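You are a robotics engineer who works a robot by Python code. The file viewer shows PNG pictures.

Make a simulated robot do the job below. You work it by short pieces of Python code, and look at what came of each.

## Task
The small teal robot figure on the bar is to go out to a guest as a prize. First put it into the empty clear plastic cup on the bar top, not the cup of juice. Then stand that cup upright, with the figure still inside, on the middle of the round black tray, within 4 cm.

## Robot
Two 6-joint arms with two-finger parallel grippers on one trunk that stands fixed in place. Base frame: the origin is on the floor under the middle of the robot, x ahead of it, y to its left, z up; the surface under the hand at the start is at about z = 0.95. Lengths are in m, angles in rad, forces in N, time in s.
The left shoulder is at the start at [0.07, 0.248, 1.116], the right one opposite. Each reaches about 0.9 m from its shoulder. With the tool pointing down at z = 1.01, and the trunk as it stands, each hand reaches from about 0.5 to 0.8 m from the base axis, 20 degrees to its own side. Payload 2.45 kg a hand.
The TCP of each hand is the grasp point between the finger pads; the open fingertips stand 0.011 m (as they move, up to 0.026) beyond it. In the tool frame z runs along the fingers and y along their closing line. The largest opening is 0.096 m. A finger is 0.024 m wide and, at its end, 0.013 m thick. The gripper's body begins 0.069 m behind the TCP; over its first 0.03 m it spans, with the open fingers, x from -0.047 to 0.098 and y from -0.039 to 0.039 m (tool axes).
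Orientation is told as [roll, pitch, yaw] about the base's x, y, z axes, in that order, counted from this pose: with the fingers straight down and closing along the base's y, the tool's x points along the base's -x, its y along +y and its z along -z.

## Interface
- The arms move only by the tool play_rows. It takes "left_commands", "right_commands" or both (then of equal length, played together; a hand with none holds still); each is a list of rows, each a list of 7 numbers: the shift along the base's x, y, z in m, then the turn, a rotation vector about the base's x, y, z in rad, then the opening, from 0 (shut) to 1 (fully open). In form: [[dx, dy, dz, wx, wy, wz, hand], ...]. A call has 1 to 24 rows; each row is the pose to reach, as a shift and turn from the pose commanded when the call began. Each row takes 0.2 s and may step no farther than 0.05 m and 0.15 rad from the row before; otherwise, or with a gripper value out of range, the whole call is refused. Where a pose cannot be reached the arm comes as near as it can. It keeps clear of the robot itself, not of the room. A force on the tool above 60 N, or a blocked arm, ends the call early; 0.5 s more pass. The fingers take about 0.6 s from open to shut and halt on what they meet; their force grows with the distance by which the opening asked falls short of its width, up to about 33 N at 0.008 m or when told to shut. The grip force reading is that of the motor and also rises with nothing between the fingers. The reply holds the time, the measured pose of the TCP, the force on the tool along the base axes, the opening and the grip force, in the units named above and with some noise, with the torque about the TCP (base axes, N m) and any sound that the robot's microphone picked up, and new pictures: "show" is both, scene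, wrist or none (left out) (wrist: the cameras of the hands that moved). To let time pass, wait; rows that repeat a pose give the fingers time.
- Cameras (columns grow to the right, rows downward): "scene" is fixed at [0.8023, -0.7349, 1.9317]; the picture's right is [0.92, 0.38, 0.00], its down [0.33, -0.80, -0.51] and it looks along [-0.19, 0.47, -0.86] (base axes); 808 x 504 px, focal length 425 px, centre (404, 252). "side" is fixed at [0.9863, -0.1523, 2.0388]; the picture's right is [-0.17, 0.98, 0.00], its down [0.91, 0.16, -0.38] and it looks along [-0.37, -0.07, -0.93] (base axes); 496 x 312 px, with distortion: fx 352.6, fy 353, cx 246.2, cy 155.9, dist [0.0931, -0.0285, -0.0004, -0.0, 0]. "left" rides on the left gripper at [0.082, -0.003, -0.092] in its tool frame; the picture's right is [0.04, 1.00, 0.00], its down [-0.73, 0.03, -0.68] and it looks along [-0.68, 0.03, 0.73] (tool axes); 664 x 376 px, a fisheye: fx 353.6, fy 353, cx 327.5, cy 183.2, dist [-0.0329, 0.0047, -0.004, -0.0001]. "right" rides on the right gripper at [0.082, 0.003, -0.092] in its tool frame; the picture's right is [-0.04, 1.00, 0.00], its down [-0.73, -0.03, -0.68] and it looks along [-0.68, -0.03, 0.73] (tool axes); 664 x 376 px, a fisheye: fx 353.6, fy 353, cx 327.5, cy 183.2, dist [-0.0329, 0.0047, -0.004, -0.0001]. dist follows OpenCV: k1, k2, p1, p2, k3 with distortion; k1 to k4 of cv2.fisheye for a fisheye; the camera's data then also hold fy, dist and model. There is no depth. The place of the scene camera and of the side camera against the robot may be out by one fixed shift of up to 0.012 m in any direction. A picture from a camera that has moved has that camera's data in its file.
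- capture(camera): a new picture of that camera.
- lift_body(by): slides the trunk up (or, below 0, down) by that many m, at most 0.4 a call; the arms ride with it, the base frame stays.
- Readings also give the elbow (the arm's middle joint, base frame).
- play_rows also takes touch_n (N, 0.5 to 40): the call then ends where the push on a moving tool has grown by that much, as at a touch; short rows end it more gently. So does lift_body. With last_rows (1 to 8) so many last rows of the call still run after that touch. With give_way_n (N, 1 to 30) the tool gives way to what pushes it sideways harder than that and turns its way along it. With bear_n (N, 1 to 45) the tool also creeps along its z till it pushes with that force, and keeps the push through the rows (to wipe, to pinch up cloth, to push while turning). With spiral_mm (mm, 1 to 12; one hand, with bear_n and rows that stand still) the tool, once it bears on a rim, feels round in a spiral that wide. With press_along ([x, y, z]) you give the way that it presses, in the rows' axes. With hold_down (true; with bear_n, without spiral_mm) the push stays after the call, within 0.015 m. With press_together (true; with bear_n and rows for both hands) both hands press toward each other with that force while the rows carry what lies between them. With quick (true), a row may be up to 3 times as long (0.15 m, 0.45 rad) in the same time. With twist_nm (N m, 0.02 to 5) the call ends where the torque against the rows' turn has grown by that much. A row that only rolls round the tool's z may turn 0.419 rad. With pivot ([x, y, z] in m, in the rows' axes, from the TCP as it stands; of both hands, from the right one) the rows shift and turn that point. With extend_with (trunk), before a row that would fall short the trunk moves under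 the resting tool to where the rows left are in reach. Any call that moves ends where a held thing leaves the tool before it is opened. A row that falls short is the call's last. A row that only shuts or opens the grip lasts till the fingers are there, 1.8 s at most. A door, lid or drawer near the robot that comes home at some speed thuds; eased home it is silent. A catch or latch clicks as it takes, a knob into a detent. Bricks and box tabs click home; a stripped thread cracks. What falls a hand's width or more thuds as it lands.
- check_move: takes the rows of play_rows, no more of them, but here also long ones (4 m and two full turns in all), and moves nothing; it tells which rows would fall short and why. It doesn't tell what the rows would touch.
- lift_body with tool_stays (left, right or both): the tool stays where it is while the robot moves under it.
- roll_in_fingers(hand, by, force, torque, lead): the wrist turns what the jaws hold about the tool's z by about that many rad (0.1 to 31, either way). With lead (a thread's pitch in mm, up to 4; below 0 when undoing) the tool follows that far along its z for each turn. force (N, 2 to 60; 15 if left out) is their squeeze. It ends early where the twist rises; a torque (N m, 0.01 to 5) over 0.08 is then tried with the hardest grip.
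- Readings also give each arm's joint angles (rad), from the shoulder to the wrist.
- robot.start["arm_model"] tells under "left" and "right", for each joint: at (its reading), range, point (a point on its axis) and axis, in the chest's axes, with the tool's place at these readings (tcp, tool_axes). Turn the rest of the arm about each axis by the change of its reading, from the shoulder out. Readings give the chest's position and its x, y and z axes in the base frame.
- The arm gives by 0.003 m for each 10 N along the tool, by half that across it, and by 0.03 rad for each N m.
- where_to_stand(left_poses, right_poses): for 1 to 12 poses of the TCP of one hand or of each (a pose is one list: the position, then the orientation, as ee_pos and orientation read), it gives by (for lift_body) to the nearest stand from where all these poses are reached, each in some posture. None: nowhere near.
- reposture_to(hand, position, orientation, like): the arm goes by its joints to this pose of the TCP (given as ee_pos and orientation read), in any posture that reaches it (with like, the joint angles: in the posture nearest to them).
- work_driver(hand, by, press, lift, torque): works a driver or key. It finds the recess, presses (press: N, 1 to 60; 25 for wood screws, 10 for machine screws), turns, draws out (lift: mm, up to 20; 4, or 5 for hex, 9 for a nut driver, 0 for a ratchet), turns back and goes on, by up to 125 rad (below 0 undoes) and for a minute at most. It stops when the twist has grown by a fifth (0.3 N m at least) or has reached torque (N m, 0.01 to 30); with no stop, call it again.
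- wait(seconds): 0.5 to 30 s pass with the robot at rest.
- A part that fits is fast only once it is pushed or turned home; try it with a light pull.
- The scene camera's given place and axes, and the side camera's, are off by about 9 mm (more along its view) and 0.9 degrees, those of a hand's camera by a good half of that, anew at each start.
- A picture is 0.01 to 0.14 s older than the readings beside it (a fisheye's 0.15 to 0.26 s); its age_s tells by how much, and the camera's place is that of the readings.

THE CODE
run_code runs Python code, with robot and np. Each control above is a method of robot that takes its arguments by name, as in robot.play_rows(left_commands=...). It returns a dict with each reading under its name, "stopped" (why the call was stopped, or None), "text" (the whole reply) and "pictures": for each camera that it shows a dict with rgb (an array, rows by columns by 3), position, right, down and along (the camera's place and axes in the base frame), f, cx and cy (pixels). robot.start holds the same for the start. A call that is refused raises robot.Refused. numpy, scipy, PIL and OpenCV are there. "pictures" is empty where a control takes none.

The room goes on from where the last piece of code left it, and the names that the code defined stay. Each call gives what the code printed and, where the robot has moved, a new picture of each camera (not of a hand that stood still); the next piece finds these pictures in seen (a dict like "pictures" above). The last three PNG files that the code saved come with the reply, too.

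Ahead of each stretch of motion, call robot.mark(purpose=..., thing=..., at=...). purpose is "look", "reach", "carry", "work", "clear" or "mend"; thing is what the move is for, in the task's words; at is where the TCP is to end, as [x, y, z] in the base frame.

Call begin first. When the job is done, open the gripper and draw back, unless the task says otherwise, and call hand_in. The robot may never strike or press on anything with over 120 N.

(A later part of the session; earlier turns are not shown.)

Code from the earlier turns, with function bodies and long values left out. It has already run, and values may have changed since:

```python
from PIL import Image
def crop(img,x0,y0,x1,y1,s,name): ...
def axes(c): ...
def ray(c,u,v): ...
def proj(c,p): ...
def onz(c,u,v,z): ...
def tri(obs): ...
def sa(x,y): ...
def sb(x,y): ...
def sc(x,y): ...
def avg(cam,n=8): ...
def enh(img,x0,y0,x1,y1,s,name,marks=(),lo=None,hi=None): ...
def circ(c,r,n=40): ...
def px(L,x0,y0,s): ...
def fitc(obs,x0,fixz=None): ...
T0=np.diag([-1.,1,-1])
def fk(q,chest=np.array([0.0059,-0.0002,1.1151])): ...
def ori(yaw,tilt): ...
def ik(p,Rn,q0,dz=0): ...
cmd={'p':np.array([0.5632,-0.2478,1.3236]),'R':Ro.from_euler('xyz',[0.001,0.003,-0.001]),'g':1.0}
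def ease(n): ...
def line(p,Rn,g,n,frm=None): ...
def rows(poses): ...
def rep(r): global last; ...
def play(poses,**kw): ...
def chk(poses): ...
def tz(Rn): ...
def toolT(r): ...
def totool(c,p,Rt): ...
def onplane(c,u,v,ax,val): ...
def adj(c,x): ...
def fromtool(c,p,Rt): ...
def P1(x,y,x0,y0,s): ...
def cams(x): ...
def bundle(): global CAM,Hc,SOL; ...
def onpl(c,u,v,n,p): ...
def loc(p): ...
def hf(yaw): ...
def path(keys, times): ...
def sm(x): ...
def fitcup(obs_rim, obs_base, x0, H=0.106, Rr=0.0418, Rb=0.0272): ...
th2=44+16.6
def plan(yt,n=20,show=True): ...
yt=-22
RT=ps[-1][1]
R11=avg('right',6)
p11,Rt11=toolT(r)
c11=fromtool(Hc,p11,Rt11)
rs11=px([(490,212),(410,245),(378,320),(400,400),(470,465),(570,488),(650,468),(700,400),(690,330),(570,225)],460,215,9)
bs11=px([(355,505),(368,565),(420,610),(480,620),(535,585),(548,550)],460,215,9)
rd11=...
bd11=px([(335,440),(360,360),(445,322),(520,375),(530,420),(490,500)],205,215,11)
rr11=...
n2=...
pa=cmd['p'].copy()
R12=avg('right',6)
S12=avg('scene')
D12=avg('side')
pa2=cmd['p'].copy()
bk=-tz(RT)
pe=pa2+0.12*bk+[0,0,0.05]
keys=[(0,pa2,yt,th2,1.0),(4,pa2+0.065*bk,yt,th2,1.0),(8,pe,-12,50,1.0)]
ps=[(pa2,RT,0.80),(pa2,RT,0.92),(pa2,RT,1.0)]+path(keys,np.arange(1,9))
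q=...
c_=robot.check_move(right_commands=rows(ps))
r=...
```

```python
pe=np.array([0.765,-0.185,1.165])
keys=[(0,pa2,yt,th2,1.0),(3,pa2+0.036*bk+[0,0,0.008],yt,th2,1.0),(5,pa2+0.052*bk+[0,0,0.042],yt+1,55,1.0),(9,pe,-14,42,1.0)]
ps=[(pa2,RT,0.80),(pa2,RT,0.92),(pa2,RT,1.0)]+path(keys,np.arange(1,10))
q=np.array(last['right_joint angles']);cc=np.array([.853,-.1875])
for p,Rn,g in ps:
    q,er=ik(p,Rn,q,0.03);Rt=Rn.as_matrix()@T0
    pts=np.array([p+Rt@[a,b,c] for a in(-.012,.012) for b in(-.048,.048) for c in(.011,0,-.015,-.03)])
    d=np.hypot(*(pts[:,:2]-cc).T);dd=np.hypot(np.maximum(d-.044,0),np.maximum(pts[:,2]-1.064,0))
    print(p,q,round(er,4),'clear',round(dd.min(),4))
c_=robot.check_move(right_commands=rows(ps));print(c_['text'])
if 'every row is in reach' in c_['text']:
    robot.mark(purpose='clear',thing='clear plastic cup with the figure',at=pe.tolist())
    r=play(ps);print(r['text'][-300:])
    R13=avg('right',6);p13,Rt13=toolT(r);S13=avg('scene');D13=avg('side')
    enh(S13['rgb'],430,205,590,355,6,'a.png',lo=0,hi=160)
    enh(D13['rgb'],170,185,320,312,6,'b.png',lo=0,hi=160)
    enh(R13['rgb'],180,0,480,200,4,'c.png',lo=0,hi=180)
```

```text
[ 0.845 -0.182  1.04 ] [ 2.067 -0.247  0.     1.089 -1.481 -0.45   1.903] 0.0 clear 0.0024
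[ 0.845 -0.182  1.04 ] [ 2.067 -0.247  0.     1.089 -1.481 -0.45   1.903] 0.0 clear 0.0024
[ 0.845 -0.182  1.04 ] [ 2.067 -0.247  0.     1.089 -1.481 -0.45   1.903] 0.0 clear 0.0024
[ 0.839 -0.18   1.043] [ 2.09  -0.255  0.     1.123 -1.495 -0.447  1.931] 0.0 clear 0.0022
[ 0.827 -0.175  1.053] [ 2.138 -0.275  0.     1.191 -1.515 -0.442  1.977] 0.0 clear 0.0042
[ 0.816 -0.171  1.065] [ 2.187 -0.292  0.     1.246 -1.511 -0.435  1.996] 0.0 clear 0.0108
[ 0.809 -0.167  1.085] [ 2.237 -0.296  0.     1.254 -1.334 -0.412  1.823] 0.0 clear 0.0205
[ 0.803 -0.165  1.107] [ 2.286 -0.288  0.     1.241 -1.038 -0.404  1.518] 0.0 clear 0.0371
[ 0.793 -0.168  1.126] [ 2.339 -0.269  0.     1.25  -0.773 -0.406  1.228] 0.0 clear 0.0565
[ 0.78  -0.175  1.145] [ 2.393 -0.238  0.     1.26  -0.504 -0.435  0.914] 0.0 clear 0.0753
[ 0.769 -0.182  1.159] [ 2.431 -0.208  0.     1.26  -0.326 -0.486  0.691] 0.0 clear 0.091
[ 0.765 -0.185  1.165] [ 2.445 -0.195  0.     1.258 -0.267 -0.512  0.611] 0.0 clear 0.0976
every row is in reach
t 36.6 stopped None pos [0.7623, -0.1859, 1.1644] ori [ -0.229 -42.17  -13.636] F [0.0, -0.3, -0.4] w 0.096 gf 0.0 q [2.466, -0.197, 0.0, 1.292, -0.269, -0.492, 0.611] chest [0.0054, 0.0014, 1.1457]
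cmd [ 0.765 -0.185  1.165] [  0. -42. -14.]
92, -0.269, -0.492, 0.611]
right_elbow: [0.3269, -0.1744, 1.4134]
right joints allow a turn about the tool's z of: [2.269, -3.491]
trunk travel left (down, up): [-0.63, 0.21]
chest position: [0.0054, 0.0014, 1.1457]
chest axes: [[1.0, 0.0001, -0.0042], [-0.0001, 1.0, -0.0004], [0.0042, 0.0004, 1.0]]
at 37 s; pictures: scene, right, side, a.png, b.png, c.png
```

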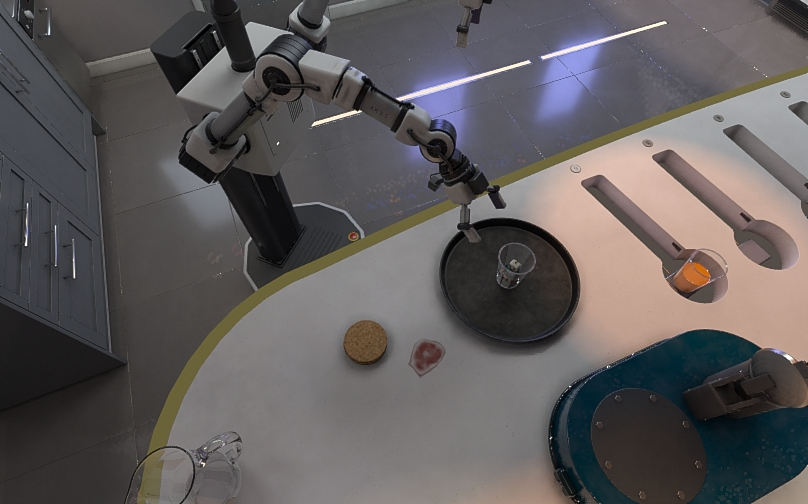

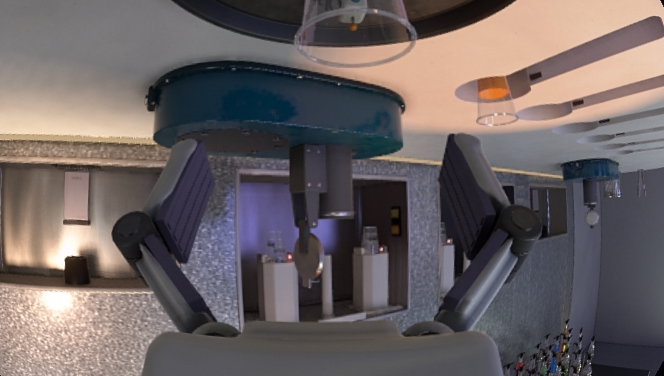

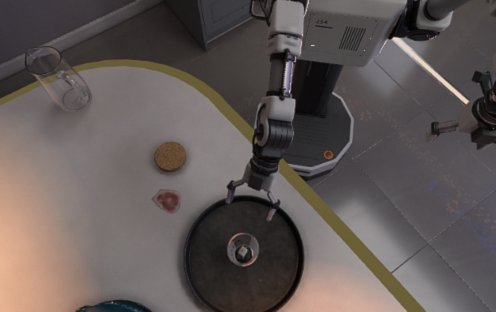

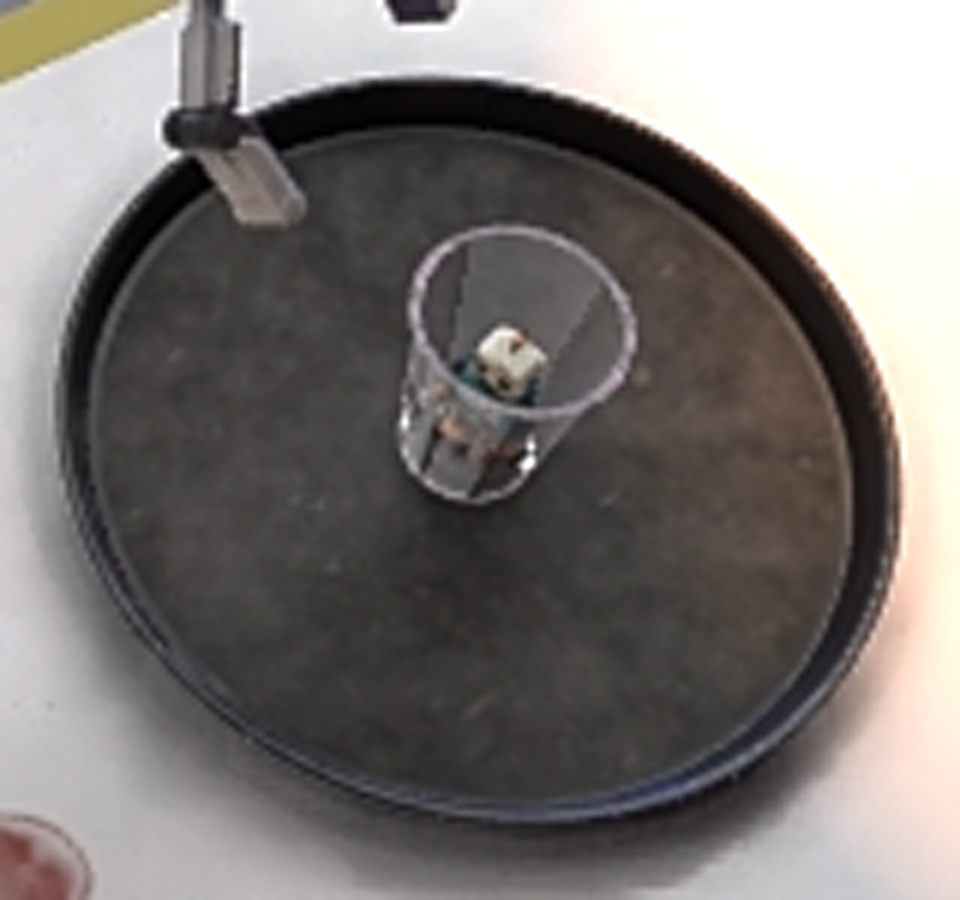

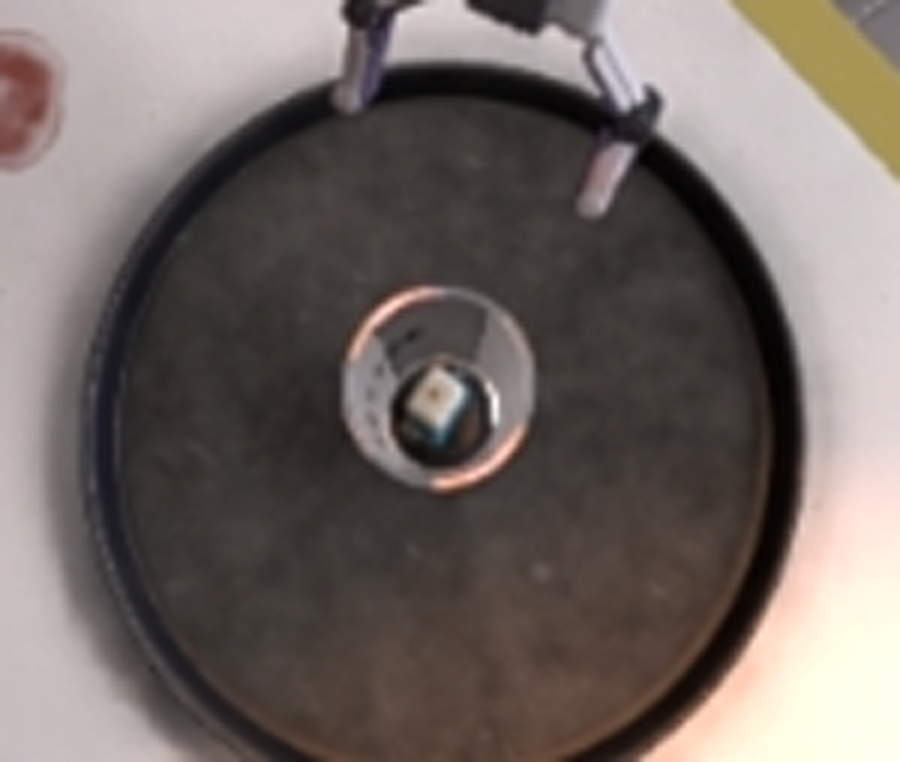

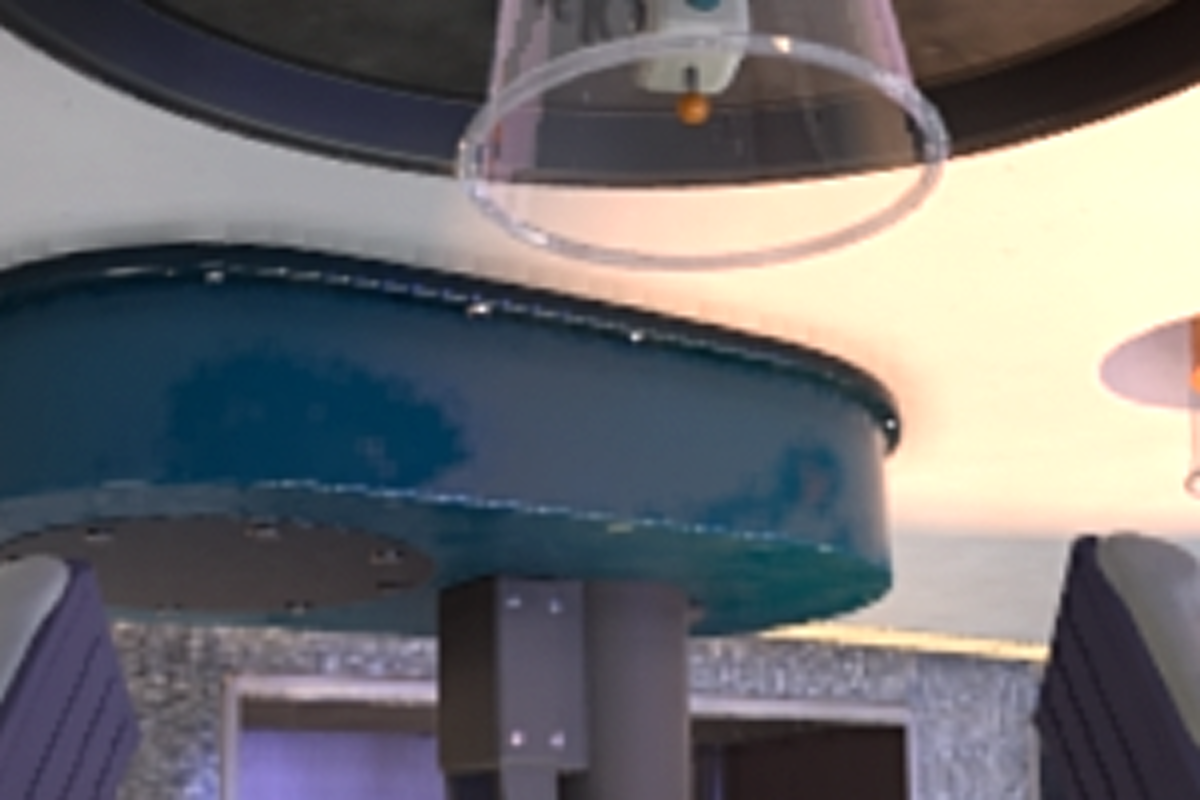

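```python
rs=px([(505,228),(440,252),(413,310),(440,365),(500,403),(560,410),(615,382),(632,335),(605,275),(560,240)],430,205,6)
bs=px([(400,430),(415,472),(450,497),(490,498),(525,468)],430,205,6)
rd=px([(430,290),(375,310),(346,380),(365,450),(430,487),(490,472),(528,410),(520,335),(480,300)],170,185,6)
bd=px([(442,357),(490,385),(497,415),(390,420)],170,185,6)
x3,n3=fitcup([(CAM['S'],rs,1),(CAM['D'],rd,1)],[(CAM['S'],bs,1),(CAM['D'],bd,.7)],[.854,-.185,1.06,.01,.01])
print('offset from tray centre mm',np.linalg.norm((x3[:3]-.106*n3)[:2]-SOL['tray'][:2])*1000)
```

```text
rim [ 853.14  -188.121 1061.788] base [ 851.407 -189.425  955.81 ] n [0.016 0.012 1.   ] tilt 1.1721194394897052 rms 0.35268104072919004
offset from tray centre mm 1.5091974233706669
at 37 s; pictures: none, as the robot has not moved
```

Request:
hand_in()

```text
Handed in.
```

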